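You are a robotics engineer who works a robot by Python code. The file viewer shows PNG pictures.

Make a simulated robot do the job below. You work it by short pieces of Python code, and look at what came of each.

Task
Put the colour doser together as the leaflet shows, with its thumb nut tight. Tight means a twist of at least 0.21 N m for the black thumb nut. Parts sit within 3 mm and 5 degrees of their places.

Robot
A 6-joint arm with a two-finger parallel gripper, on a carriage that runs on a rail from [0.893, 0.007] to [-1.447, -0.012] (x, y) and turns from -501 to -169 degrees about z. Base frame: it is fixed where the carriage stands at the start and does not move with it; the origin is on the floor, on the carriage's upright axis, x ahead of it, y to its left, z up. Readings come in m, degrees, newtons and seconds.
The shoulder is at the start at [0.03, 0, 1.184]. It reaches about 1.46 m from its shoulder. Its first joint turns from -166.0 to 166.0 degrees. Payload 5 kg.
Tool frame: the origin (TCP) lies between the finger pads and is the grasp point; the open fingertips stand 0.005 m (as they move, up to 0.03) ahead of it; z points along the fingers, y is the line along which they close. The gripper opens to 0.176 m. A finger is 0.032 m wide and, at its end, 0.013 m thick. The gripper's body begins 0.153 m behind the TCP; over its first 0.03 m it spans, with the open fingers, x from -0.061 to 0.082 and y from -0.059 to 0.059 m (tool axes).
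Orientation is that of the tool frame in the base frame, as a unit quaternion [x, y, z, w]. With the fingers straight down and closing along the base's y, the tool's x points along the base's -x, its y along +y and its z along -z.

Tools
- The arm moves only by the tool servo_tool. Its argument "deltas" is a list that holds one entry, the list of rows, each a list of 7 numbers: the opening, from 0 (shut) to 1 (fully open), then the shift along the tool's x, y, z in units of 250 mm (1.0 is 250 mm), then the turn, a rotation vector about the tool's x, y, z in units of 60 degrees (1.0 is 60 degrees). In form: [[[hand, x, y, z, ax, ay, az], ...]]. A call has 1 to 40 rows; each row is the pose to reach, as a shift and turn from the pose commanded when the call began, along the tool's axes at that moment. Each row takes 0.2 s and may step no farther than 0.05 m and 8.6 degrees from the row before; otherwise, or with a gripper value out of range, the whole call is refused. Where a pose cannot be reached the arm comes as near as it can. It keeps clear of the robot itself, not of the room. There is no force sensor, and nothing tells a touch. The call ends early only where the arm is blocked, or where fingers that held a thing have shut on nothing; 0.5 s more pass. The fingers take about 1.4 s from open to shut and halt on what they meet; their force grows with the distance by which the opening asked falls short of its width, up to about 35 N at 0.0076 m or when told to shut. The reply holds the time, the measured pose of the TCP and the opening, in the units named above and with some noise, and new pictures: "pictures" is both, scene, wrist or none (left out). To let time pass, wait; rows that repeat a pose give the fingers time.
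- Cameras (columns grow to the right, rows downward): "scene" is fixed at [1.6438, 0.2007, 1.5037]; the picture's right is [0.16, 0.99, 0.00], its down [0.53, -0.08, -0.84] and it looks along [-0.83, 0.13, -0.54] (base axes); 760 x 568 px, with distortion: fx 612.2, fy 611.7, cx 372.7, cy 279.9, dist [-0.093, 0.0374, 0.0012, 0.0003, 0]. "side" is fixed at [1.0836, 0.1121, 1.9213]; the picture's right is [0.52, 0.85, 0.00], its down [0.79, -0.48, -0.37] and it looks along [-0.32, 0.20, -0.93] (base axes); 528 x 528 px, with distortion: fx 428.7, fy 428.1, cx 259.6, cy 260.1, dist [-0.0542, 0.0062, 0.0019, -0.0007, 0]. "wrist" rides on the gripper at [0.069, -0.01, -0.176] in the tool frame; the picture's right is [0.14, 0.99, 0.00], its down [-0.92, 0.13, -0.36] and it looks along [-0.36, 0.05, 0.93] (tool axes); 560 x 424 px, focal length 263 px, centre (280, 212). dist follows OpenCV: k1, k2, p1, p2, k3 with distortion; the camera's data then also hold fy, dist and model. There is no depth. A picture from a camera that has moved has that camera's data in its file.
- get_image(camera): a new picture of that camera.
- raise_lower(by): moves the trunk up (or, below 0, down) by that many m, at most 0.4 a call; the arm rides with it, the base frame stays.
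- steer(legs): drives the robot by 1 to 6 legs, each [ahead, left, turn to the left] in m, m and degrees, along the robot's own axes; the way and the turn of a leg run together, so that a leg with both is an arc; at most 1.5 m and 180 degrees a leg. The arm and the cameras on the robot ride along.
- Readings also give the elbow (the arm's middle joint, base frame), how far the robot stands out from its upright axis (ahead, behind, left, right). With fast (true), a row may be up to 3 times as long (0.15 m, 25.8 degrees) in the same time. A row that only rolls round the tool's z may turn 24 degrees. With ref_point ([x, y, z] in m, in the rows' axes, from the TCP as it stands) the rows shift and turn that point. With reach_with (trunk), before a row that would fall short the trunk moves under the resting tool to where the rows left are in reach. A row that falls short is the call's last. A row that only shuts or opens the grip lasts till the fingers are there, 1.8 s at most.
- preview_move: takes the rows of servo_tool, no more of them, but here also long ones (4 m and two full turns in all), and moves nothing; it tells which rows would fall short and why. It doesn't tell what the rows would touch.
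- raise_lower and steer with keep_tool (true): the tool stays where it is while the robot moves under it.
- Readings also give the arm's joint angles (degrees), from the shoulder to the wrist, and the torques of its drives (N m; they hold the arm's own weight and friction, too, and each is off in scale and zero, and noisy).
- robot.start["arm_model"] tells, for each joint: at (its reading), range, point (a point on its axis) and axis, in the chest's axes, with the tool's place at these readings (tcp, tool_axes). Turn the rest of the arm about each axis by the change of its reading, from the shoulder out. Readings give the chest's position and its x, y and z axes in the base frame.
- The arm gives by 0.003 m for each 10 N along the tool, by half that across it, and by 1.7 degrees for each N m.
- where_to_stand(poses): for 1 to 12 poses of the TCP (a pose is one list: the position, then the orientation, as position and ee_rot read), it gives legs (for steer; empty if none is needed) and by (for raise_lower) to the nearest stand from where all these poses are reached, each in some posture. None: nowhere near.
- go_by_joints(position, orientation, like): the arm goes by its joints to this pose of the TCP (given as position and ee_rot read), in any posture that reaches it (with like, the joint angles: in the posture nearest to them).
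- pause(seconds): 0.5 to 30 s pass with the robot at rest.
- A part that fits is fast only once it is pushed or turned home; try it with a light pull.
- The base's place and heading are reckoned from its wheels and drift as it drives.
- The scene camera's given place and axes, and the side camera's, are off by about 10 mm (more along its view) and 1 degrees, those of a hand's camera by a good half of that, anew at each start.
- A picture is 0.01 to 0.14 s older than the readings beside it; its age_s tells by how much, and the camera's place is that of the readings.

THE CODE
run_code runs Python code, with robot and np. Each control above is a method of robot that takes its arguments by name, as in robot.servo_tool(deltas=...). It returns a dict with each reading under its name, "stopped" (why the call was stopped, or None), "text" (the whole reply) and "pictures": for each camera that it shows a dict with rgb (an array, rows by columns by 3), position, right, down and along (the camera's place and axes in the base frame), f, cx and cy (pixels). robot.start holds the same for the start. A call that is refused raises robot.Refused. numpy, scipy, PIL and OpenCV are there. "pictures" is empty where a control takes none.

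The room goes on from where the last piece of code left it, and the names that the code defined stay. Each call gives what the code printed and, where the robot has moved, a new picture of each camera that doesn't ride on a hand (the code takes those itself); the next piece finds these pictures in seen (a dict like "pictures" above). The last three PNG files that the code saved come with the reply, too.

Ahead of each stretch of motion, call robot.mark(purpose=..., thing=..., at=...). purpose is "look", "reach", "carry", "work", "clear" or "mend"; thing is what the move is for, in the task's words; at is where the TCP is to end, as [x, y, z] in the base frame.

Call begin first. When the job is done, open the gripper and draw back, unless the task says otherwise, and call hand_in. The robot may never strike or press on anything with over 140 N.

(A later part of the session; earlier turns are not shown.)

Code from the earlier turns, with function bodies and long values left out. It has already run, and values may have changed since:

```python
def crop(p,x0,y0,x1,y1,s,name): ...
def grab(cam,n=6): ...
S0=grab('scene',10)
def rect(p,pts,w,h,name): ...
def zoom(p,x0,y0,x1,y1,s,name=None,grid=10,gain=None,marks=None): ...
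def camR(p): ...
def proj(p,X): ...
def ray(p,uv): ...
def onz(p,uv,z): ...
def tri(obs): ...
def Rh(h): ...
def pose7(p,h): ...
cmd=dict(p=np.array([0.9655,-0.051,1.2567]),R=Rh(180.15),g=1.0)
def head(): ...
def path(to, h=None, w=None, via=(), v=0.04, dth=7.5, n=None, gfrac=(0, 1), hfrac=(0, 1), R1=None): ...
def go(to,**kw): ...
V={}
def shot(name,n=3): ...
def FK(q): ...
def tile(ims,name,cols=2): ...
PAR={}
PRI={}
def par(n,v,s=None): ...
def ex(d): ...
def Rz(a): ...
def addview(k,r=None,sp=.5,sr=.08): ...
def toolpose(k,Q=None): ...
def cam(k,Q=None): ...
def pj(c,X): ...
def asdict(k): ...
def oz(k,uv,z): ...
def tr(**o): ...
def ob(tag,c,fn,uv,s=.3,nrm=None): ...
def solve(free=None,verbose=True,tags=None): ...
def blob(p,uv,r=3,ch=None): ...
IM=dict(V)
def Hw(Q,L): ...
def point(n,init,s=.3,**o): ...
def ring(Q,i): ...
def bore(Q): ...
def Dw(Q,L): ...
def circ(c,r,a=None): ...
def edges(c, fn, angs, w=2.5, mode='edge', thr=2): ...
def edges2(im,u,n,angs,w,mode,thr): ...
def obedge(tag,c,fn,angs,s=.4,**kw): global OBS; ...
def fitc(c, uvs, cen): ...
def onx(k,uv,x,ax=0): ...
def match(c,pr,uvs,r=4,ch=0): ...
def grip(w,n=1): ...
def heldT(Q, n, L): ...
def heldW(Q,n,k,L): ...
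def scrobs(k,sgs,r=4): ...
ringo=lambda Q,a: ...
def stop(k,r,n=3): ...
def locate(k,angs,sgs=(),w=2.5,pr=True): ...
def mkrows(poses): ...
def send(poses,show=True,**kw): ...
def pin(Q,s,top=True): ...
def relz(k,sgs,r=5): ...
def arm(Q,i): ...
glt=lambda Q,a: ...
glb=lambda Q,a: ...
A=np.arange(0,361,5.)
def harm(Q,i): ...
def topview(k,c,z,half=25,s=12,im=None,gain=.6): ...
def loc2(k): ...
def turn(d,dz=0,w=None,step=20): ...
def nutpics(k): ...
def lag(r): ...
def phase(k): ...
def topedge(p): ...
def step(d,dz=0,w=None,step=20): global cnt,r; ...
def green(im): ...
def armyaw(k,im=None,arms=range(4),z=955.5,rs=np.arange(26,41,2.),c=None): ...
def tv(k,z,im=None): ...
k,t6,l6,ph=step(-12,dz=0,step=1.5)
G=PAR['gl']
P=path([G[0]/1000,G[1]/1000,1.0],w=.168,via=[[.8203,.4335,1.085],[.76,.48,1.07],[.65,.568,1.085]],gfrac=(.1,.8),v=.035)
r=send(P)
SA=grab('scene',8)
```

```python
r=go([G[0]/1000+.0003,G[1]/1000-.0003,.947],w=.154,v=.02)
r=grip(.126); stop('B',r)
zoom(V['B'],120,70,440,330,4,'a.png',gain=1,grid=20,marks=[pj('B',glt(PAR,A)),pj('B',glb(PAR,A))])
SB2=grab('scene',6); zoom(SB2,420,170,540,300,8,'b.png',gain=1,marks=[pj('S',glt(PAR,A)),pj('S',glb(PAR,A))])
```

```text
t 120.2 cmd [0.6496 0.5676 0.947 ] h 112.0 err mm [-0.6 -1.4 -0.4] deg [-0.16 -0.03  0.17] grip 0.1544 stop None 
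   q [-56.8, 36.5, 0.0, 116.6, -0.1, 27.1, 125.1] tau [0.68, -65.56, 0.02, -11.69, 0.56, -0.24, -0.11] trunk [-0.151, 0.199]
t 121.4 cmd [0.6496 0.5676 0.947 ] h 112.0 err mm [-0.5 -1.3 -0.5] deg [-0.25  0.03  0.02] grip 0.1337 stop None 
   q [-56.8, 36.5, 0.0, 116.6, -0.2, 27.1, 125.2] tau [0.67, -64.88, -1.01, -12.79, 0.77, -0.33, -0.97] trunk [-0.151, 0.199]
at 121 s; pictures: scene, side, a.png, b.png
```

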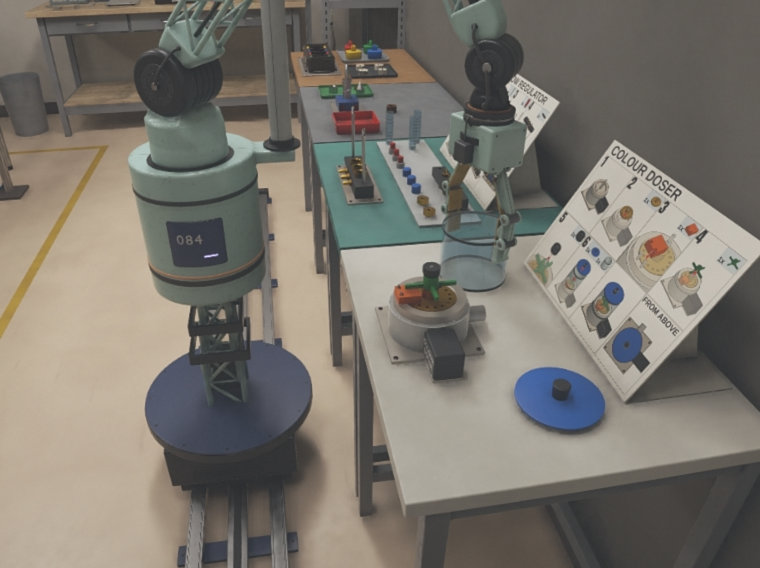

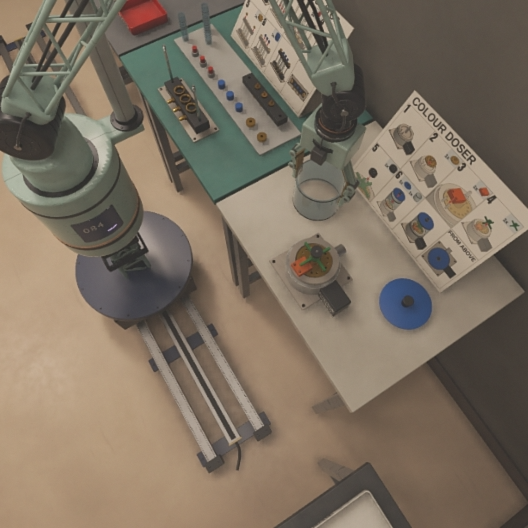

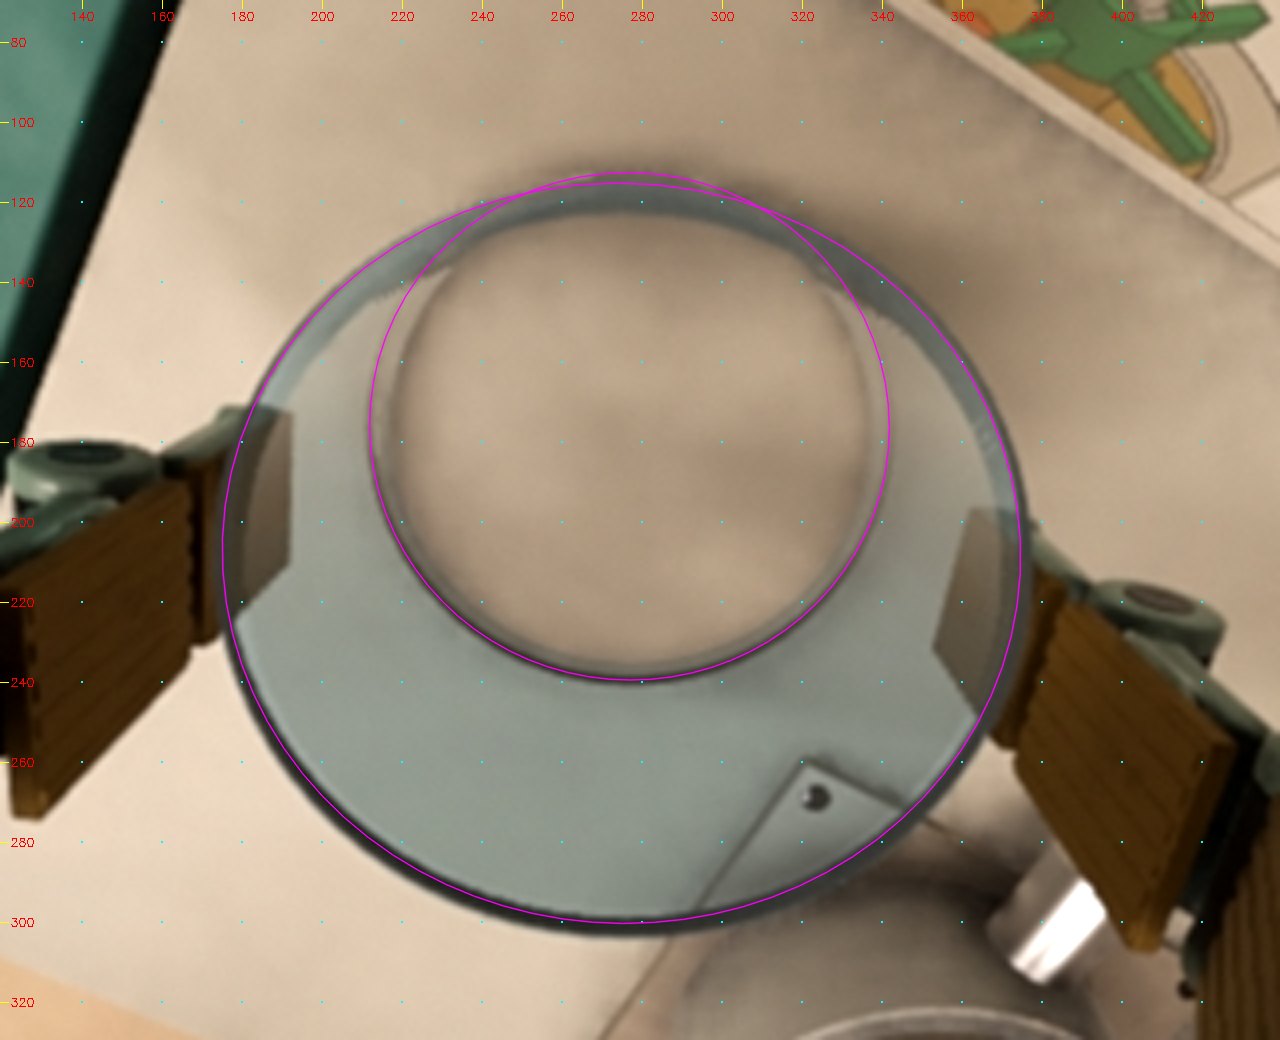

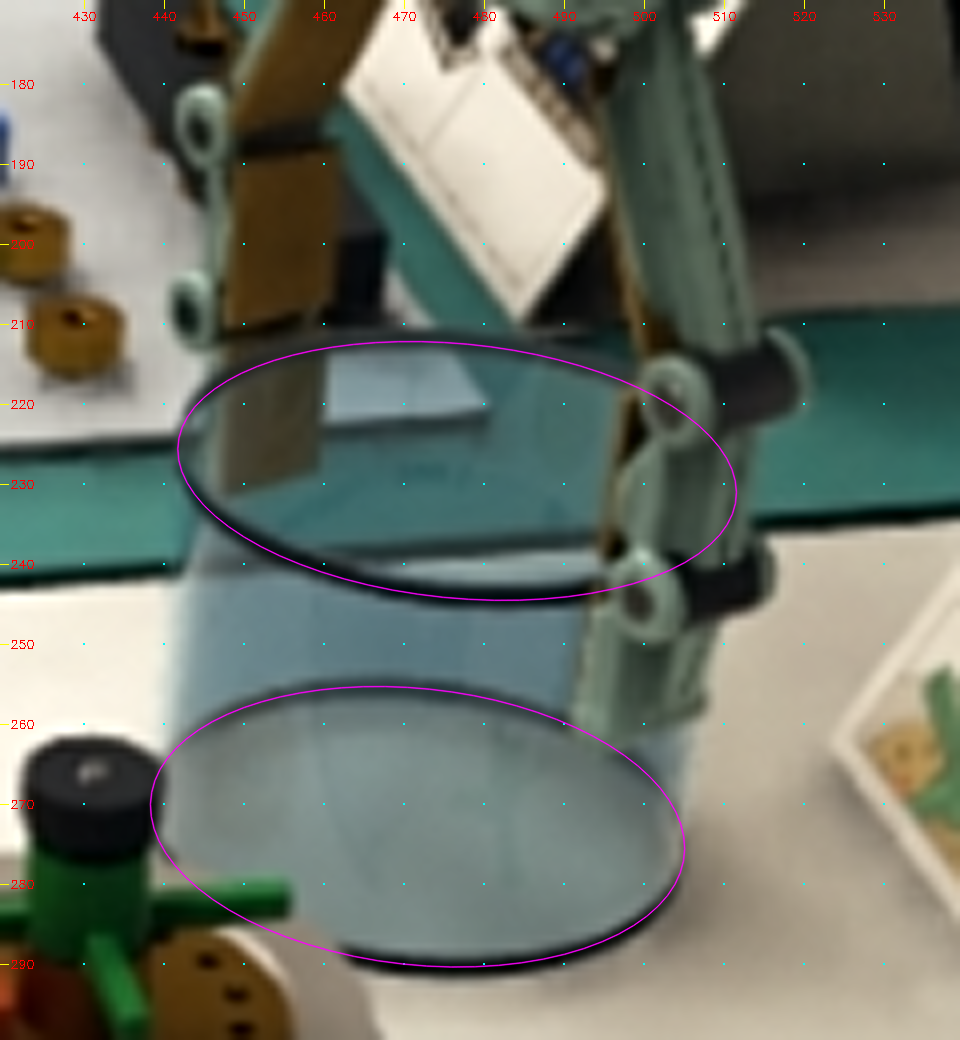

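```python
H=PAR['H']
robot.mark(purpose="carry",thing="clear hopper tube onto the housing",at=[H[0]/1000,H[1]/1000,1.007])
c0=cmd['p']
P=path([H[0]/1000,H[1]/1000-.0003,1.042],via=[[c0[0],c0[1],1.10],[c0[0]+.03,c0[1]-.025,1.13],[.80,.45,1.12],[H[0]/1000,H[1]/1000,1.13]],v=.03)
print([(int(np.linalg.norm(p[0][:2]*1000-H[:2])),int(p[0][2]*1000-88.5)) for p in P])
assert all(p[0][2]*1000-88.5>1003 for p in P if 40<np.linalg.norm(p[0][:2]*1000-H[:2])<100)
r=send(P); stop('C',r); SC2=grab('scene',8); DC2=grab('side',6)
par('hg',[0,0,861.6-947,0,0,0],[3,3,1,1.5,1.5,.01])
GH=PAR['gl'][4]-PAR['gl'][3]; GR=PAR['gl'][2]
hb_=lambda Q,a:heldT(Q,'hg',circ([0,0,0],GR,a)); ht_=lambda Q,a:heldT(Q,'hg',circ([0,0,GH],GR,a))
zoom(V['C'],160,80,400,320,5,'a.png',gain=1,grid=20,marks=[pj('T',hb_(PAR,A)),pj('T',ht_(PAR,A)),pj('C',ringo(PAR,A))])
zoom(SC2,375,185,495,335,7,'b.png',gain=1,marks=[pj('S',heldW(PAR,'hg','C',circ([0,0,z],GR))) for z in (0,GH)])
```

```text
[(216, 872), (215, 890), (214, 911), (209, 935), (201, 959), (187, 983), (166, 1003), (139, 1016), (111, 1024), (82, 1027), (54, 1025), (29, 1019), (10, 1004), (2, 985), (0, 967), (0, 953)]
t 123.1 cmd [0.8202 0.4336 1.042 ] h 112.0 err mm [-151.9  117.8   24.5] deg [-0.19  0.13  0.02] grip 0.1337 stop None 
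   q [-54.7, 27.8, 0.0, 113.2, 0.0, 39.1, 122.9] tau [1.03, -63.69, -1.83, -14.26, 0.59, -0.3, -0.14] trunk [-0.151, 0.199]
at 123 s; pictures: scene, side, a.png, b.png
```

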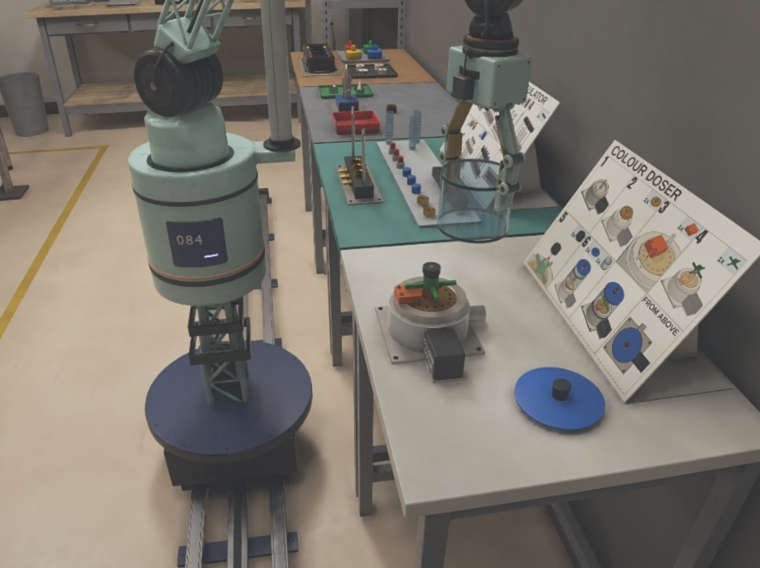

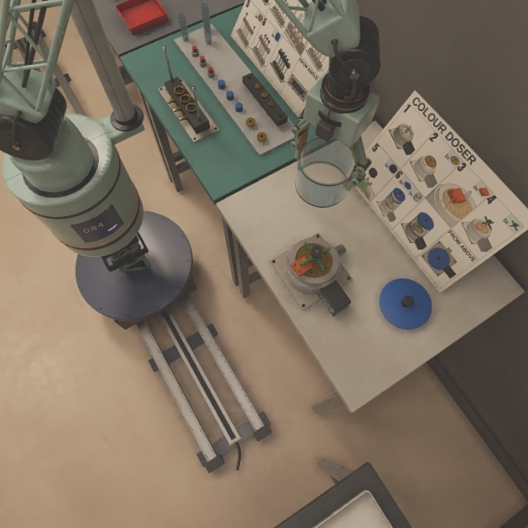

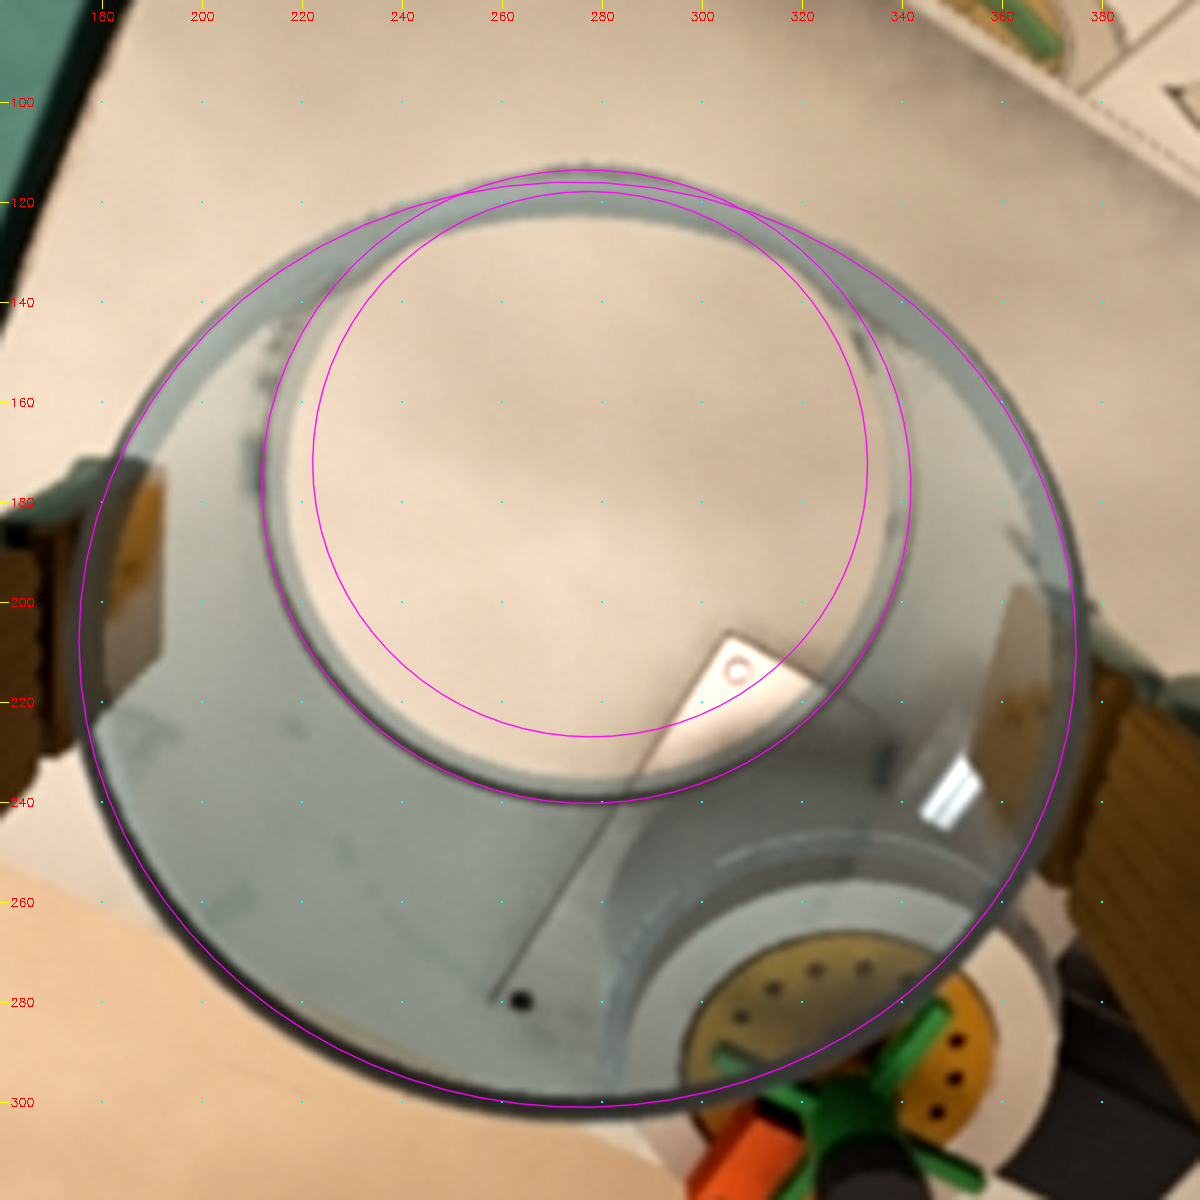

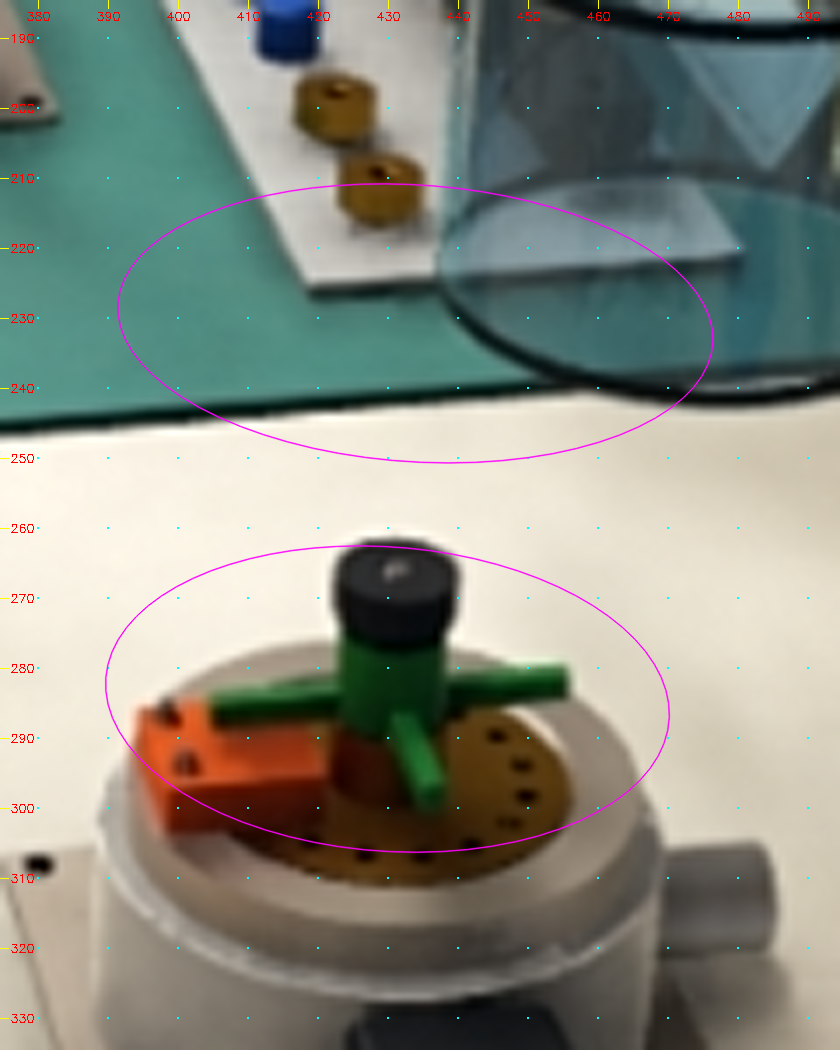

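```python
print(r['text']); print([k for k in r]); print([np.round(p[0]*1000,1).tolist() for p in P[3:8]])
```

```text
time: 123.1
position: [0.6683, 0.5514, 1.0665]
ee_rot: [0.559, 0.829, -0.002, 0.0]
grip_width: 0.1337
joint angles: [-54.7, 27.8, 0.0, 113.2, 0.0, 39.1, 122.9]
joint torques: [1.03, -63.69, -1.83, -14.26, 0.59, -0.3, -0.14]
elbow: [0.4751, 0.2823, 1.7371]
out of reach, approached as far as the arm can: row 6 (row 6: the arm would meet the robot's body; short by 0.008 m and 0.0 degrees)
joints allow a turn about the tool's z of: [50.0, -290.0]
trunk travel left (down, up): [-0.151, 0.199]
robot x, y, heading: [0.2491, 0.0019, 0.0]
stands out: [0.872, 1.929, 0.632, 0.247]
chest position: [0.2507, 0.0014, 1.1839]
chest axes: [[1.0, 0.0042, -0.0001], [-0.0042, 1.0, -0.0003], [0.0001, 0.0003, 1.0]]
['stopped', 'text', 'time', 'position', 'ee_rot', 'grip_width', 'joint angles', 'joint torques', 'elbow', 'out of reach, approached as far as the arm can', "joints allow a turn about the tool's z of", 'trunk travel left (down, up)', 'robot x, y, heading', 'stands out', 'chest position', 'chest axes', 'pictures']
[[654.9, 563.3, 1023.6], [661.3, 558.3, 1048.5], [672.5, 549.4, 1072.3], [689.2, 536.1, 1091.8], [709.9, 519.9, 1105.0]]
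at 123 s; pictures: none, as the robot has not moved
```

```python
cmd['p']=np.array([.6695,.5517,1.066])
P=path([H[0]/1000,H[1]/1000-.0003,1.092],via=[[.73,.505,1.095],[.79,.455,1.108]],v=.03)
print([(int(np.linalg.norm(p[0][:2]*1000-H[:2])),int(p[0][2]*1000-88.5)) for p in P])
pv=robot.preview_move(deltas=[mkrows(P)]); print(pv['text'])
_send=send
def send(poses,**kw):
    r=_send(poses,**kw)
    if 'out of reach' in r['text']: print('!!',r['text'])
    return r
if 'every row is in reach' in pv['text']:
    r=send(P); stop('C',r); SC2=grab('scene',8); DC2=grab('side',6)
    zoom(V['C'],160,80,400,320,5,'a.png',gain=1,grid=20,marks=[pj('T',hb_(PAR,A)),pj('T',ht_(PAR,A)),pj('C',ringo(PAR,A))])
    zoom(SC2,375,175,495,335,7,'b.png',gain=1,marks=[pj('S',heldW(PAR,'hg','C',circ([0,0,z],GR))) for z in (0,GH)])
```

```text
[(177, 982), (158, 988), (135, 995), (110, 1001), (83, 1006), (57, 1009), (33, 1010), (13, 1007), (0, 1003)]
would fall short: row 1, 2, 3, 4, 5 (row 1: the arm would meet the robot's body; short by 0.013 m and 0.0 degrees; another posture of the arm reaches the last pose; with reach_with the robot looks for a place from which the rows are in reach)
at 123 s; pictures: scene, side
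```

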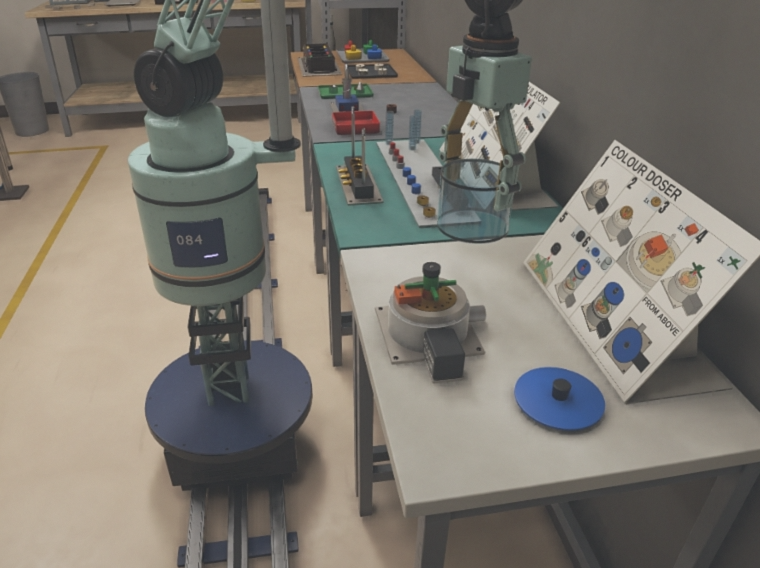

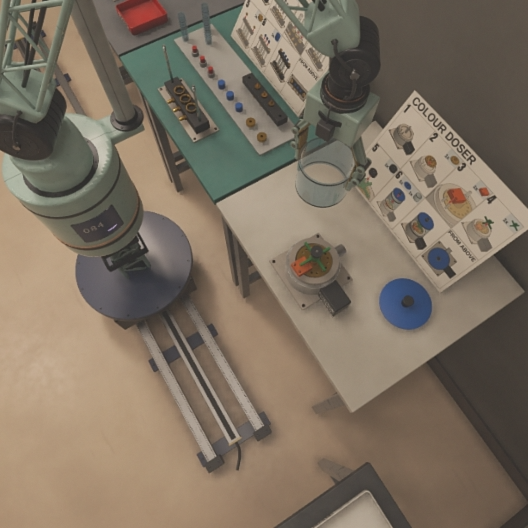

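```python
cands={'a':[[.74,.52,1.072],[.80,.47,1.115]],'b':[[.75,.545,1.08],[.815,.49,1.112]],'c':[[.76,.56,1.078],[.83,.52,1.112]]}
PP={}
for n,via in cands.items():
    P=path([H[0]/1000,H[1]/1000-.0003,1.092],via=via,v=.03); PP[n]=P
    print(n,[(int(np.linalg.norm(p[0][:2]*1000-H[:2])),int(p[0][2]*1000-88.5)) for p in P])
    print('  ',robot.preview_move(deltas=[mkrows(P)])['text'])
```

```text
a [(177, 979), (157, 982), (134, 987), (109, 994), (82, 1001), (57, 1007), (33, 1010), (13, 1008), (0, 1003)]
   every row is in reach
b [(178, 980), (160, 984), (138, 990), (113, 997), (86, 1004), (60, 1008), (35, 1009), (14, 1007), (0, 1003)]
   every row is in reach
c [(180, 979), (166, 983), (148, 988), (128, 994), (106, 1001), (82, 1006), (57, 1009), (33, 1008), (14, 1006), (0, 1003)]
   every row is in reach
at 123 s; pictures: scene, side
```

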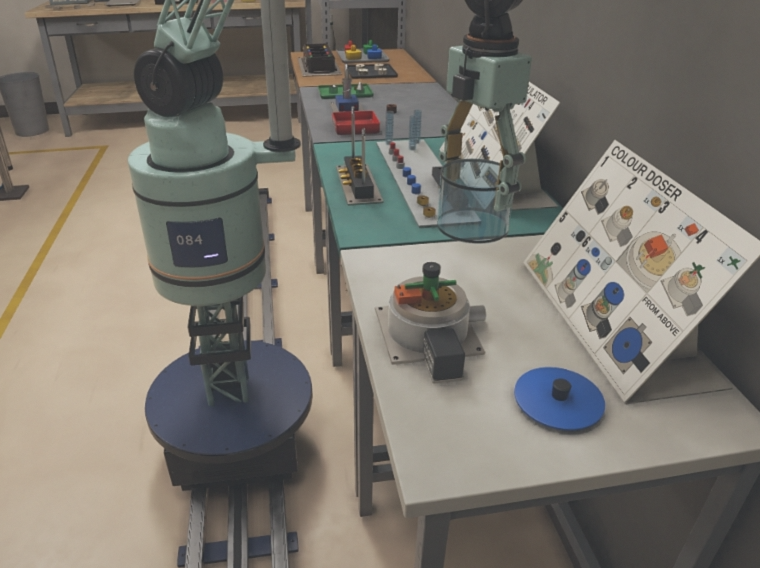

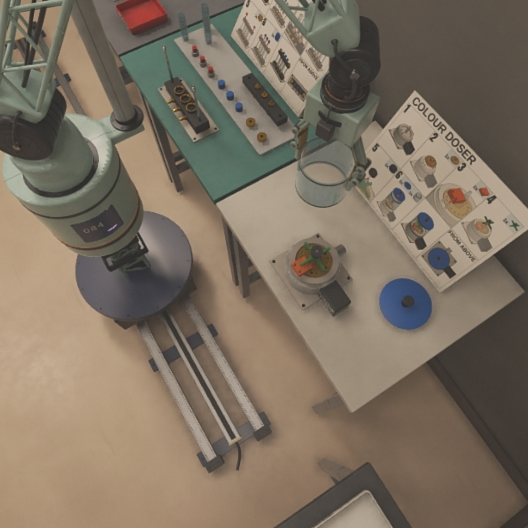

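```python
P=PP['b']; e=P[-1]; P=P[:-1]+[(e[0]+[0,.002,-.002],e[1],e[2]),(e[0]+[0,0,-.018],e[1],e[2]),(e[0]+[0,0,-.032],e[1],e[2])]
r=send(P); stop('C',r); SC2=grab('scene',8); DC2=grab('side',6)
zoom(V['C'],160,80,400,320,5,'a.png',gain=1,grid=20,marks=[pj('T',hb_(PAR,A)),pj('T',ht_(PAR,A)),pj('C',ringo(PAR,A))])
zoom(SC2,375,175,495,335,7,'b.png',gain=1,marks=[pj('S',heldW(PAR,'hg','C',circ([0,0,z],GR))) for z in (0,GH)])
```

```text
t 125.7 cmd [0.8202 0.4336 1.06  ] h 112.0 err mm [-4.5  1.   0. ] deg [-0.06 -0.09  0.17] grip 0.1337 stop None 
   q [-38.8, 29.3, 0.0, 111.4, -0.2, 39.3, 107.1] tau [0.22, -62.13, -0.32, -15.82, 0.37, -0.21, -0.03] trunk [-0.151, 0.199]
at 126 s; pictures: scene, side, a.png, b.png
```

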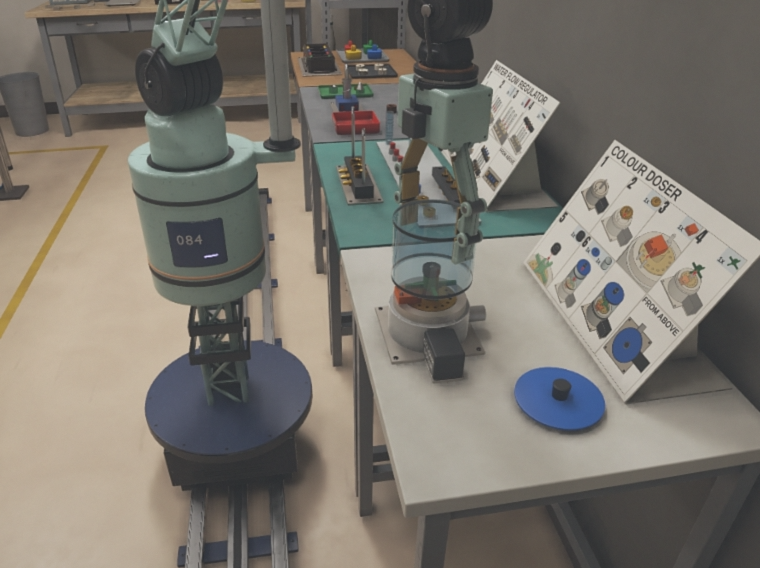

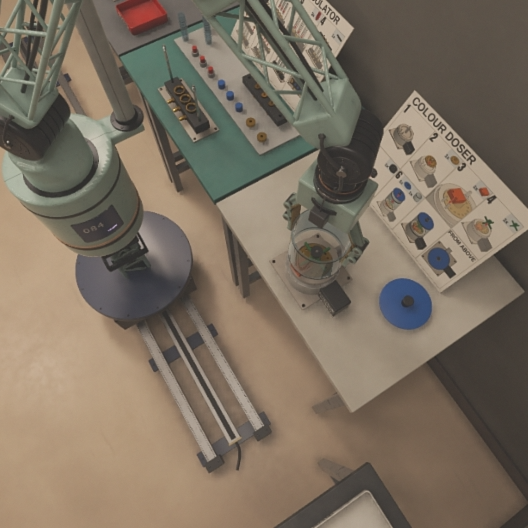

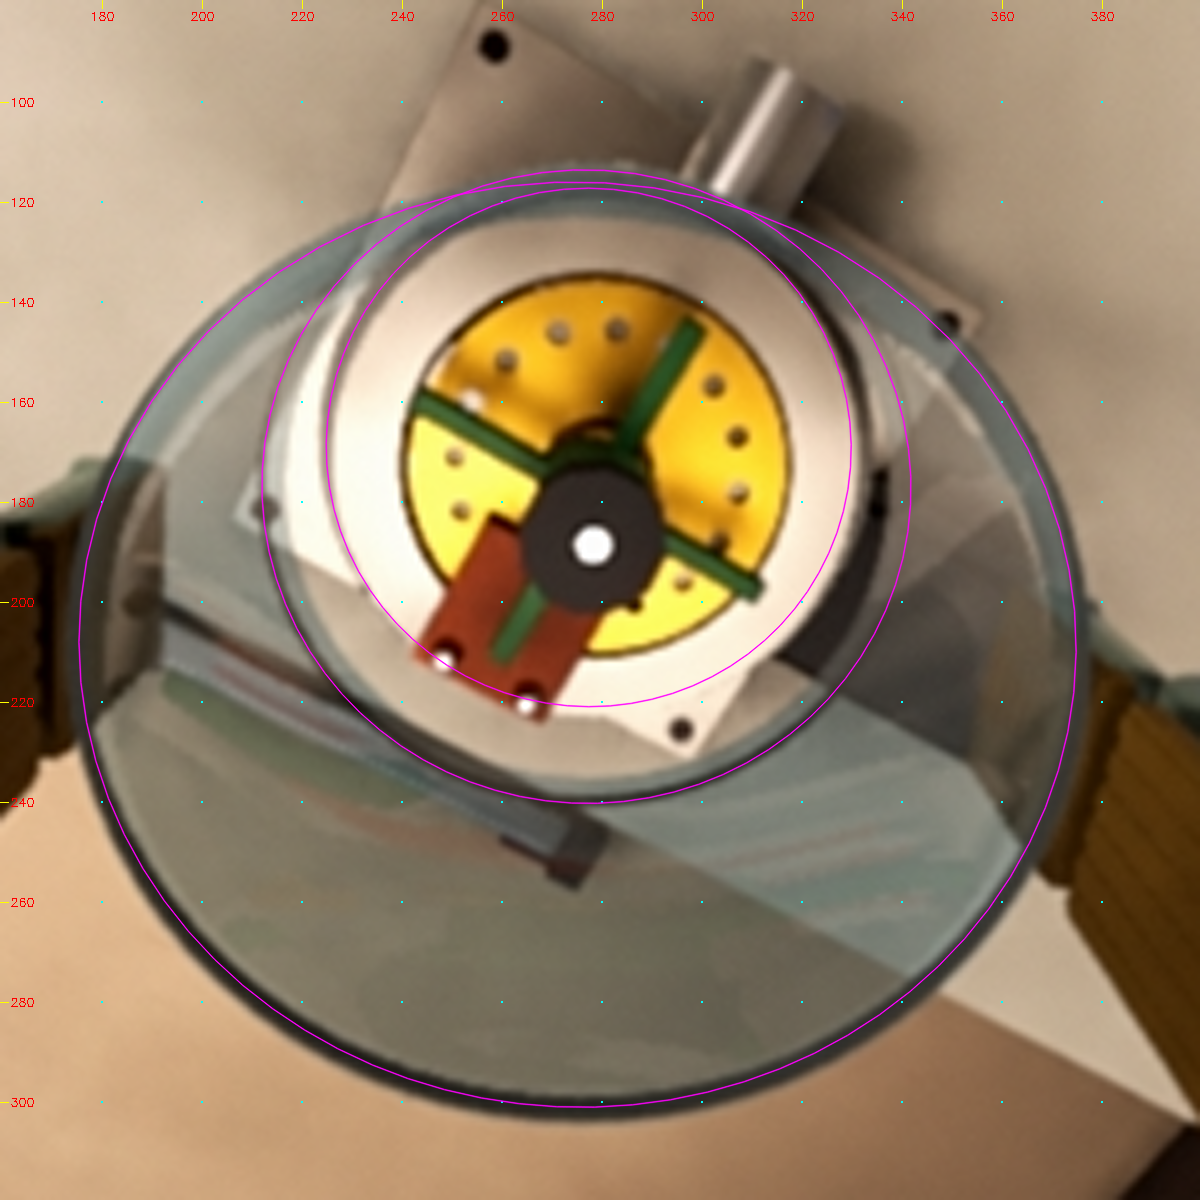

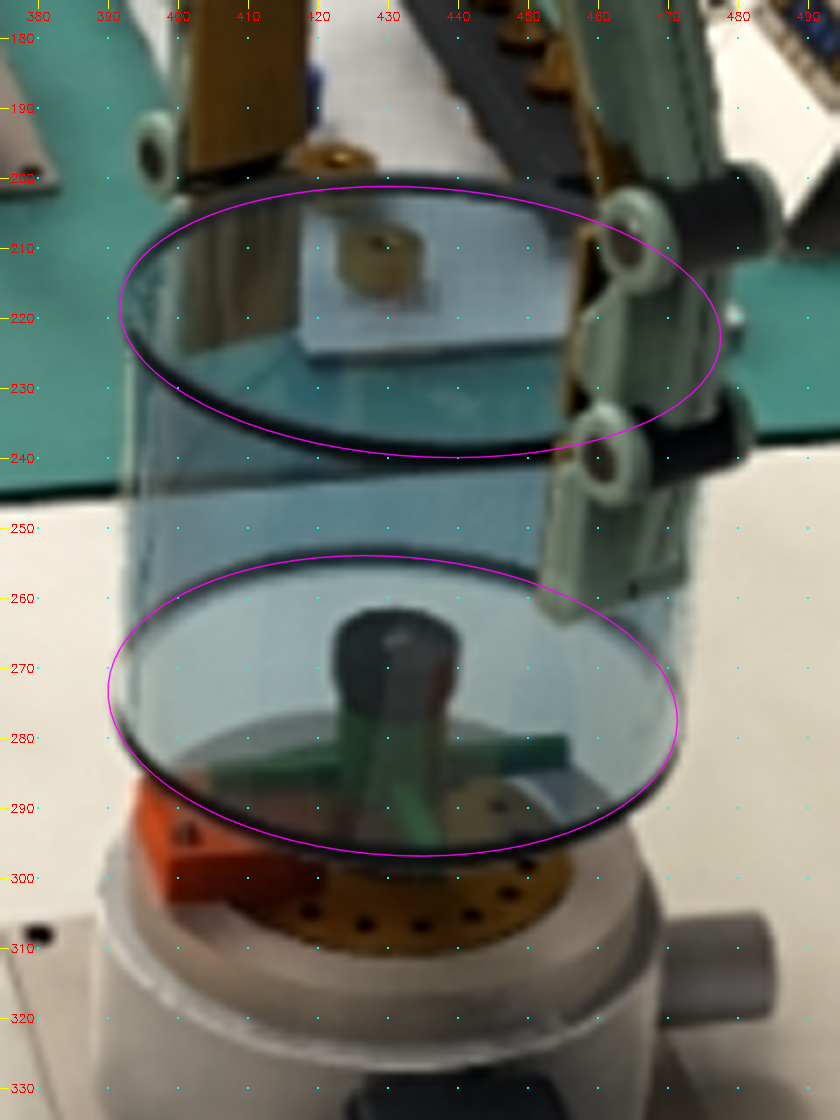

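```python
par('gap',[45.3,931.3]); gap=lambda Q,a:circ([Q['H'][0],Q['H'][1],Q['gap'][1]],Q['gap'][0],a)
ga=np.r_[15:80:6,105:170:6,195:235:6,305:350:6]
for k,h in (('x',22),('q',270),('z1',22),('t',270),('z21',124),('z18',217)):
    obedge('gap',k,gap,[a for a in ga if abs((a-h+180)%360-180)<85],w=1.5,mode='dark',thr=1)
solve(free=['gap'],tags=lambda o:o[0]=='gap')
def loc3(k,w=3):
    PRI['v'+k][1][:3]=[3,3,4]
    inv={'f32':255-V[k]['f32']}
    for it in range(3):
        obedge('gap',k,gap,ga,w=w if it==0 else 1.5,mode='dark',thr=1); solve(free=['v'+k],tags=lambda o:o[1]==k,verbose=False)
    scrobs(k,[(-1,1)],4)
    solve(free=['v'+k],tags=lambda o:o[1]==k)
    u=pj(k,Hw(PAR,[0,0,PAR['tipz'][0]]))[0]; print('tip resid',blob(inv,u,6)-u)
loc3('C')
par('gi',[63.2,-3.0,GH+2.7],[2,.7,.7]); IM['T']=V['C']
gib=lambda Q,a:heldT(Q,'hg',circ([0,0,Q['gi'][1]],Q['gi'][0],a)); git=lambda Q,a:heldT(Q,'hg',circ([0,0,Q['gi'][2]],Q['gi'][0],a))
def fitglass(k,Sim):
    IM['T']=V[k]; IM['S']=Sim
    for it in range(3):
        obedge('gib','T',gib,np.r_[-110:111:5],w=1.3,thr=2); obedge('git','T',git,np.r_[160:201:5],w=2,thr=2)
        obedge('gob','T',hb_,np.r_[-70:71:7],w=1.5,mode='dark',thr=1,s=.8)
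        obedge('got','T',lambda Q,a:heldT(Q,'hg',circ([0,0,Q['gi'][2]],Q['go'][0],a)),np.r_[-70:71:7,110:140:6,220:250:6],w=1.5,thr=2)
        obedge('gsb','S',lambda Q,a:heldW(Q,'hg',k,circ([0,0,0],GR,a)),np.r_[-70:70:8,130:240:8],w=1.5,mode='dark',thr=1,s=.6)
        solve(free=['hg','gi','go'],tags=lambda o:o[0] in('gib','git','gob','got','gsb'),verbose=it==2)
    IM['S']=S0
    b=heldW(PAR,'hg',k,[[0,0,PAR['gi'][1]],[0,0,PAR['gi'][2]]]); print('glass bottom/top',b, 'H',PAR['H']); return b
par('go',[67.6],1)
b=fitglass('C',SC2)
zoom(V['C'],195,105,360,255,8,'a.png',gain=1,grid=20,marks=[pj('T',gib(PAR,A)),pj('T',git(PAR,A)),pj('C',gap(PAR,A))])
```

```text
cost 12.9 n 103
  gap [ 45.68 930.68] +- [0.04 0.51]
  big: []
screw C (-1, 1) [258.5  88.8] [-0.06  0.03]
cost 0.9 n 45
  vC [-2.7   1.   -1.92 -0.13 -0.13  0.1 ] +- [0.22 0.22 0.51 0.08 0.08 0.07]
  big: []
tip resid [-0.3271 -0.051 ]
cost 14.0 n 142
  hg [ -0.68   0.08 -85.31  -0.04   0.2    0.  ] +- [0.14 0.07 0.23 0.06 0.09 0.01]
  gi [ 63.05  -3.12 104.3 ] +- [0.16 0.51 0.38]
  go [67.75] +- [0.18]
  big: []
glass bottom/top [[ 817.4956  435.1199  969.6545]
 [ 817.4745  435.0474 1077.0746]] H [820.1913 433.9496   0.4015]
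at 126 s; pictures: a.png
```

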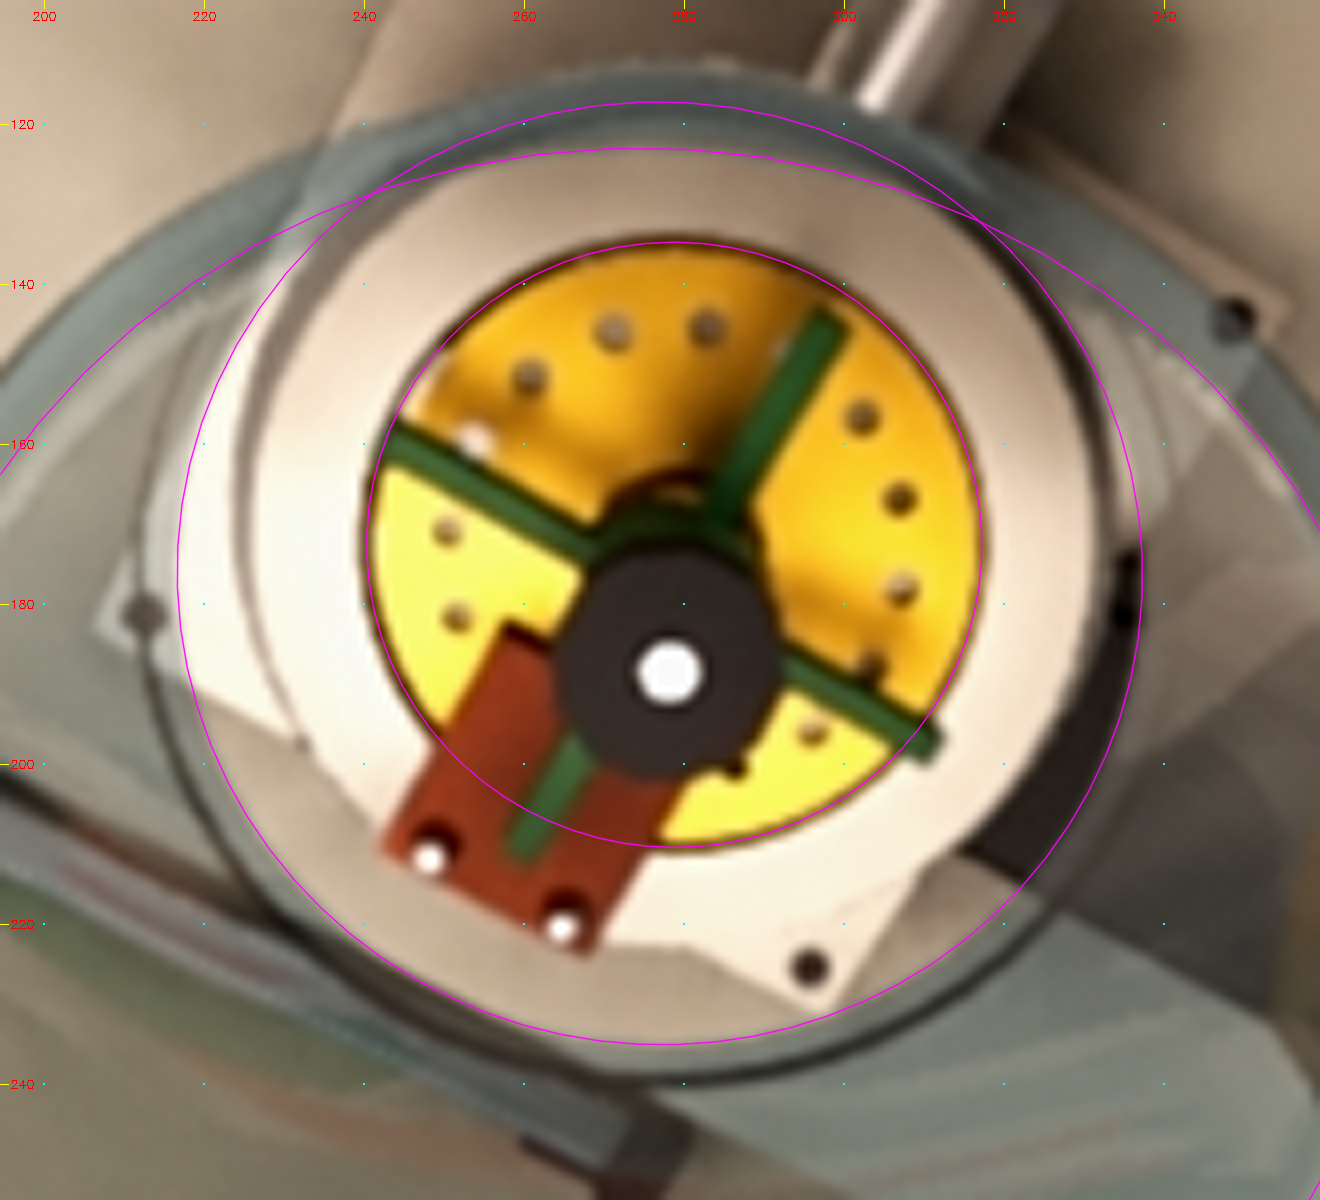

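```python
cmd['p']=cmd['p']+[-.0023,.0005,-.0013]
e=(PAR['H'][:2]-b[0,:2])/1000*.95
r=go(cmd['p']+[e[0],e[1],-.0325],via=[cmd['p']+[e[0],e[1],-.006]],v=.009); stop('E',r); loc3('E'); SE2=grab('scene',8)
b=fitglass('E',SE2)
zoom(V['E'],195,105,360,255,8,'a.png',gain=1,grid=20,marks=[pj('E',ringo(PAR,A))])
zoom(SE2,375,215,495,345,8,'b.png',gain=1)
```

```text
t 127.0 cmd [0.8205 0.433  1.0262] h 112.0 err mm [-0.7 -0.2  0.2] deg [-0.16 -0.03  0.17] grip 0.1337 stop None 
   q [-38.5, 31.6, 0.0, 112.3, -0.2, 36.2, 106.8] tau [-0.67, -66.5, 0.46, -15.41, -0.1, -0.22, -0.15] trunk [-0.151, 0.199]
screw E (-1, 1) [254.4  84. ] [-0.21 -0.03]
cost 1.5 n 45
  vE [ 0.77  0.28 -0.91 -0.18 -0.04  0.09] +- [0.17 0.18 0.42 0.08 0.08 0.07]
  big: []
tip resid [-0.3807 -0.1513]
cost 27.2 n 132
  hg [ -0.83   0.51 -84.78   0.27  -0.01  -0.  ] +- [0.15 0.07 0.24 0.07 0.09 0.01]
  gi [ 62.44  -3.09 104.64] +- [0.16 0.53 0.39]
  go [67.34] +- [0.18]
  big: [('git', 'T', 0.66)]
glass bottom/top [[ 821.4686  434.0109  937.4175]
 [ 820.9096  434.1675 1045.1482]] H [820.1913 433.9496   0.4015]
at 127 s; pictures: scene, side, a.png, b.png
```

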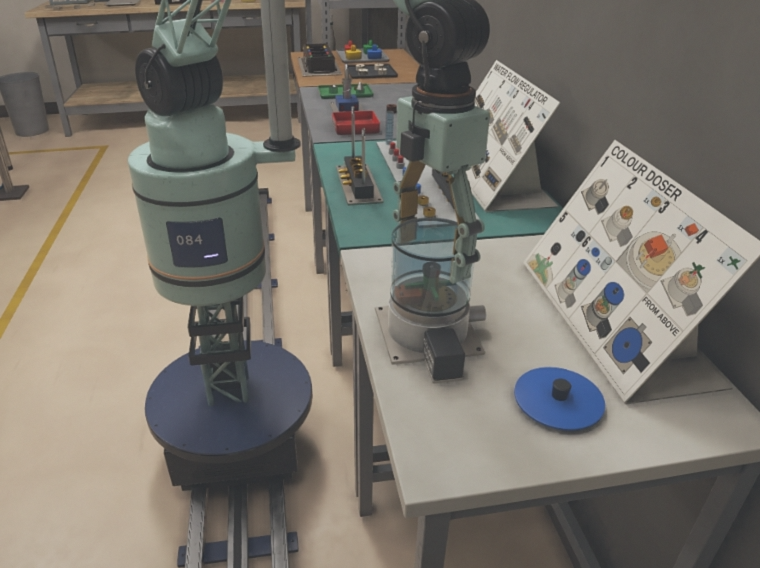

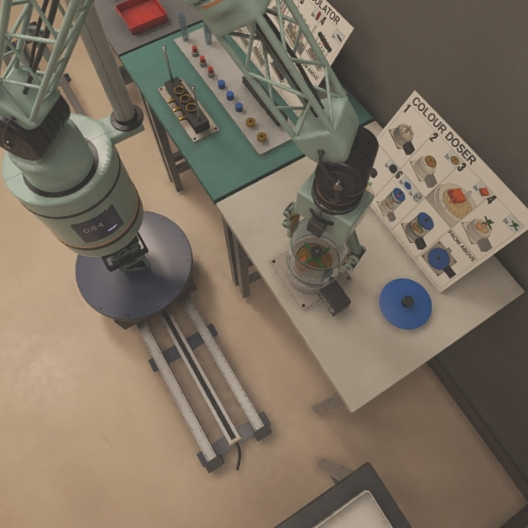

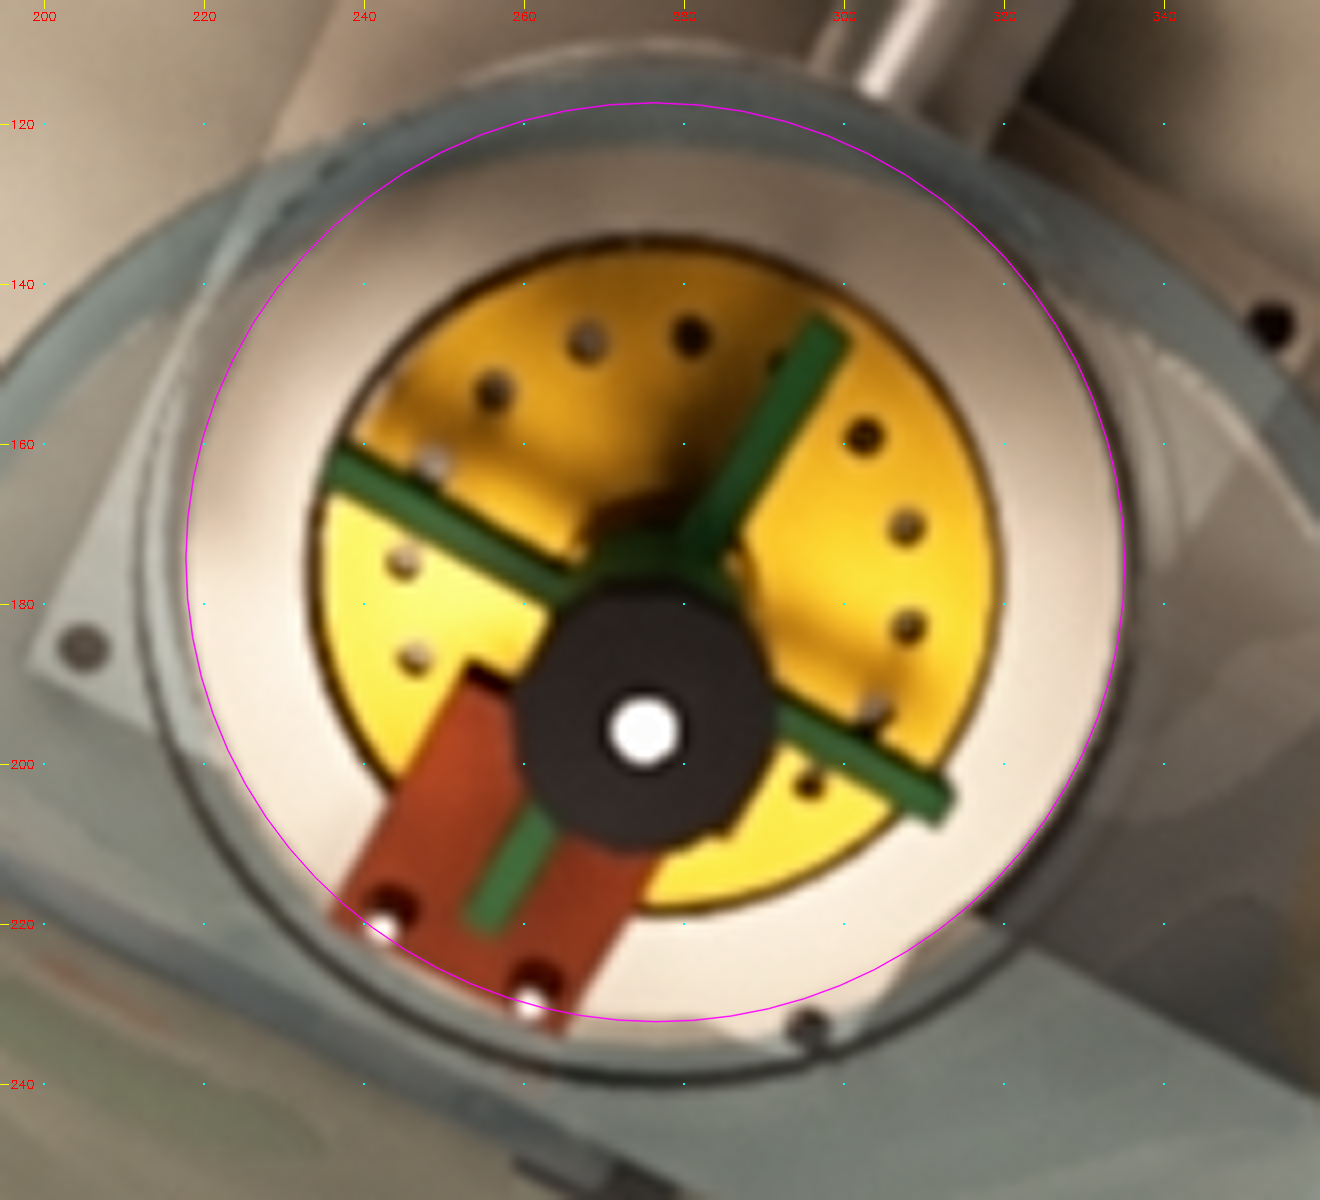

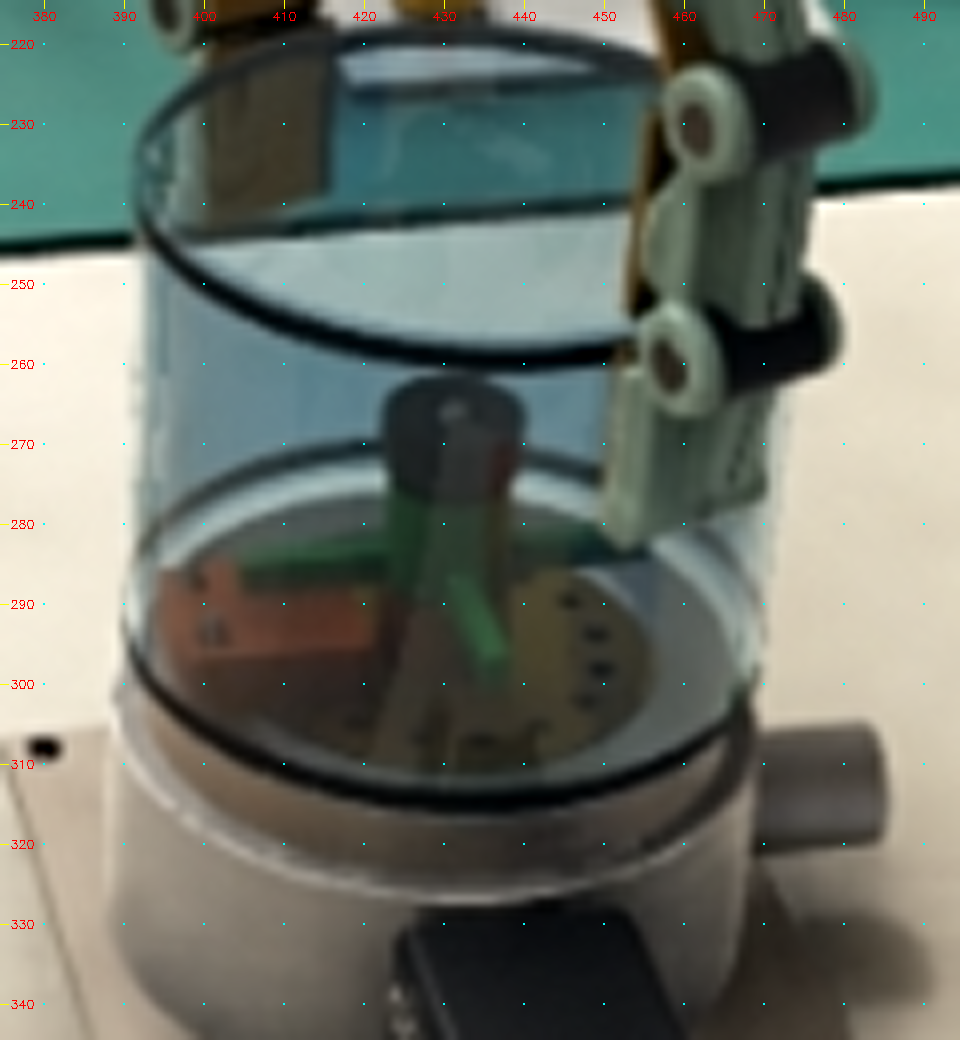

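```python
PAR['hg']=np.array([-0.68,0.08,-85.31,-0.04,0.2,0]); PAR['gi']=np.array([63.05,-3.12,104.3])
gb=lambda k:heldW(PAR,'hg',k,[0,0,-3.12])[0]
print(gb('E')); e=(PAR['H'][:2]-gb('E')[:2]-[.15,.05])/1000
r=go(cmd['p']+[e[0],e[1],-.010],via=[cmd['p']+[e[0],e[1],-.001]],v=.003); stop('F',r); loc3('F'); print(gb('F')); k='F'
if PAR['vF'][2]<1.5 and r['position'][2]-cmd['p'][2]<.003:
    r=go(cmd['p']+[0,0,-.0115],v=.004); stop('G',r); loc3('G'); print(gb('G')); k='G'
zoom(V[k],195,105,360,255,8,'a.png',gain=1,grid=20,marks=[pj('T',gib(PAR,A))])
SG=grab('scene',8); zoom(SG,375,215,495,345,8,'b.png',gain=1)
```

```text
[821.1046 433.714  936.8603]
t 128.3 cmd [0.8194 0.4332 1.0162] h 112.0 err mm [ 1.6 -0.5  1.1] deg [-0.13  0.22  0.17] grip 0.1337 stop None 
   q [-38.5, 32.3, 0.0, 112.6, -0.2, 35.4, 106.8] tau [-0.06, -67.82, -0.1, -13.86, 0.28, -0.63, 0.07] trunk [-0.151, 0.199]
screw F (-1, 1) [254.   83.6] [-0.21 -0.11]
cost 1.5 n 45
  vF [ 1.78  0.27 -1.18 -0.22  0.14  0.1 ] +- [0.16 0.16 0.39 0.08 0.08 0.07]
  big: []
tip resid [-0.3099 -0.1226]
[820.7652 433.8142 926.5888]
t 130.2 cmd [0.8194 0.4332 1.0047] h 112.0 err mm [ 0.4 -1.   2.2] deg [ 0.09 -0.06  0.17] grip 0.1337 stop None 
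   q [-38.5, 32.8, 0.0, 113.3, -0.1, 33.7, 106.8] tau [0.67, -57.19, -0.33, -15.6, 0.46, 0.64, -0.07] trunk [-0.151, 0.199]
screw G (-1, 1) [253.   82.9] [-0.32  0.05]
cost 2.2 n 45
  vG [ 1.19 -0.33  1.04  0.08 -0.13  0.08] +- [0.15 0.15 0.37 0.08 0.08 0.07]
  big: []
tip resid [-0.3422 -0.0997]
[820.6001 433.6842 917.312 ]
at 130 s; pictures: scene, side, a.png, b.png
```

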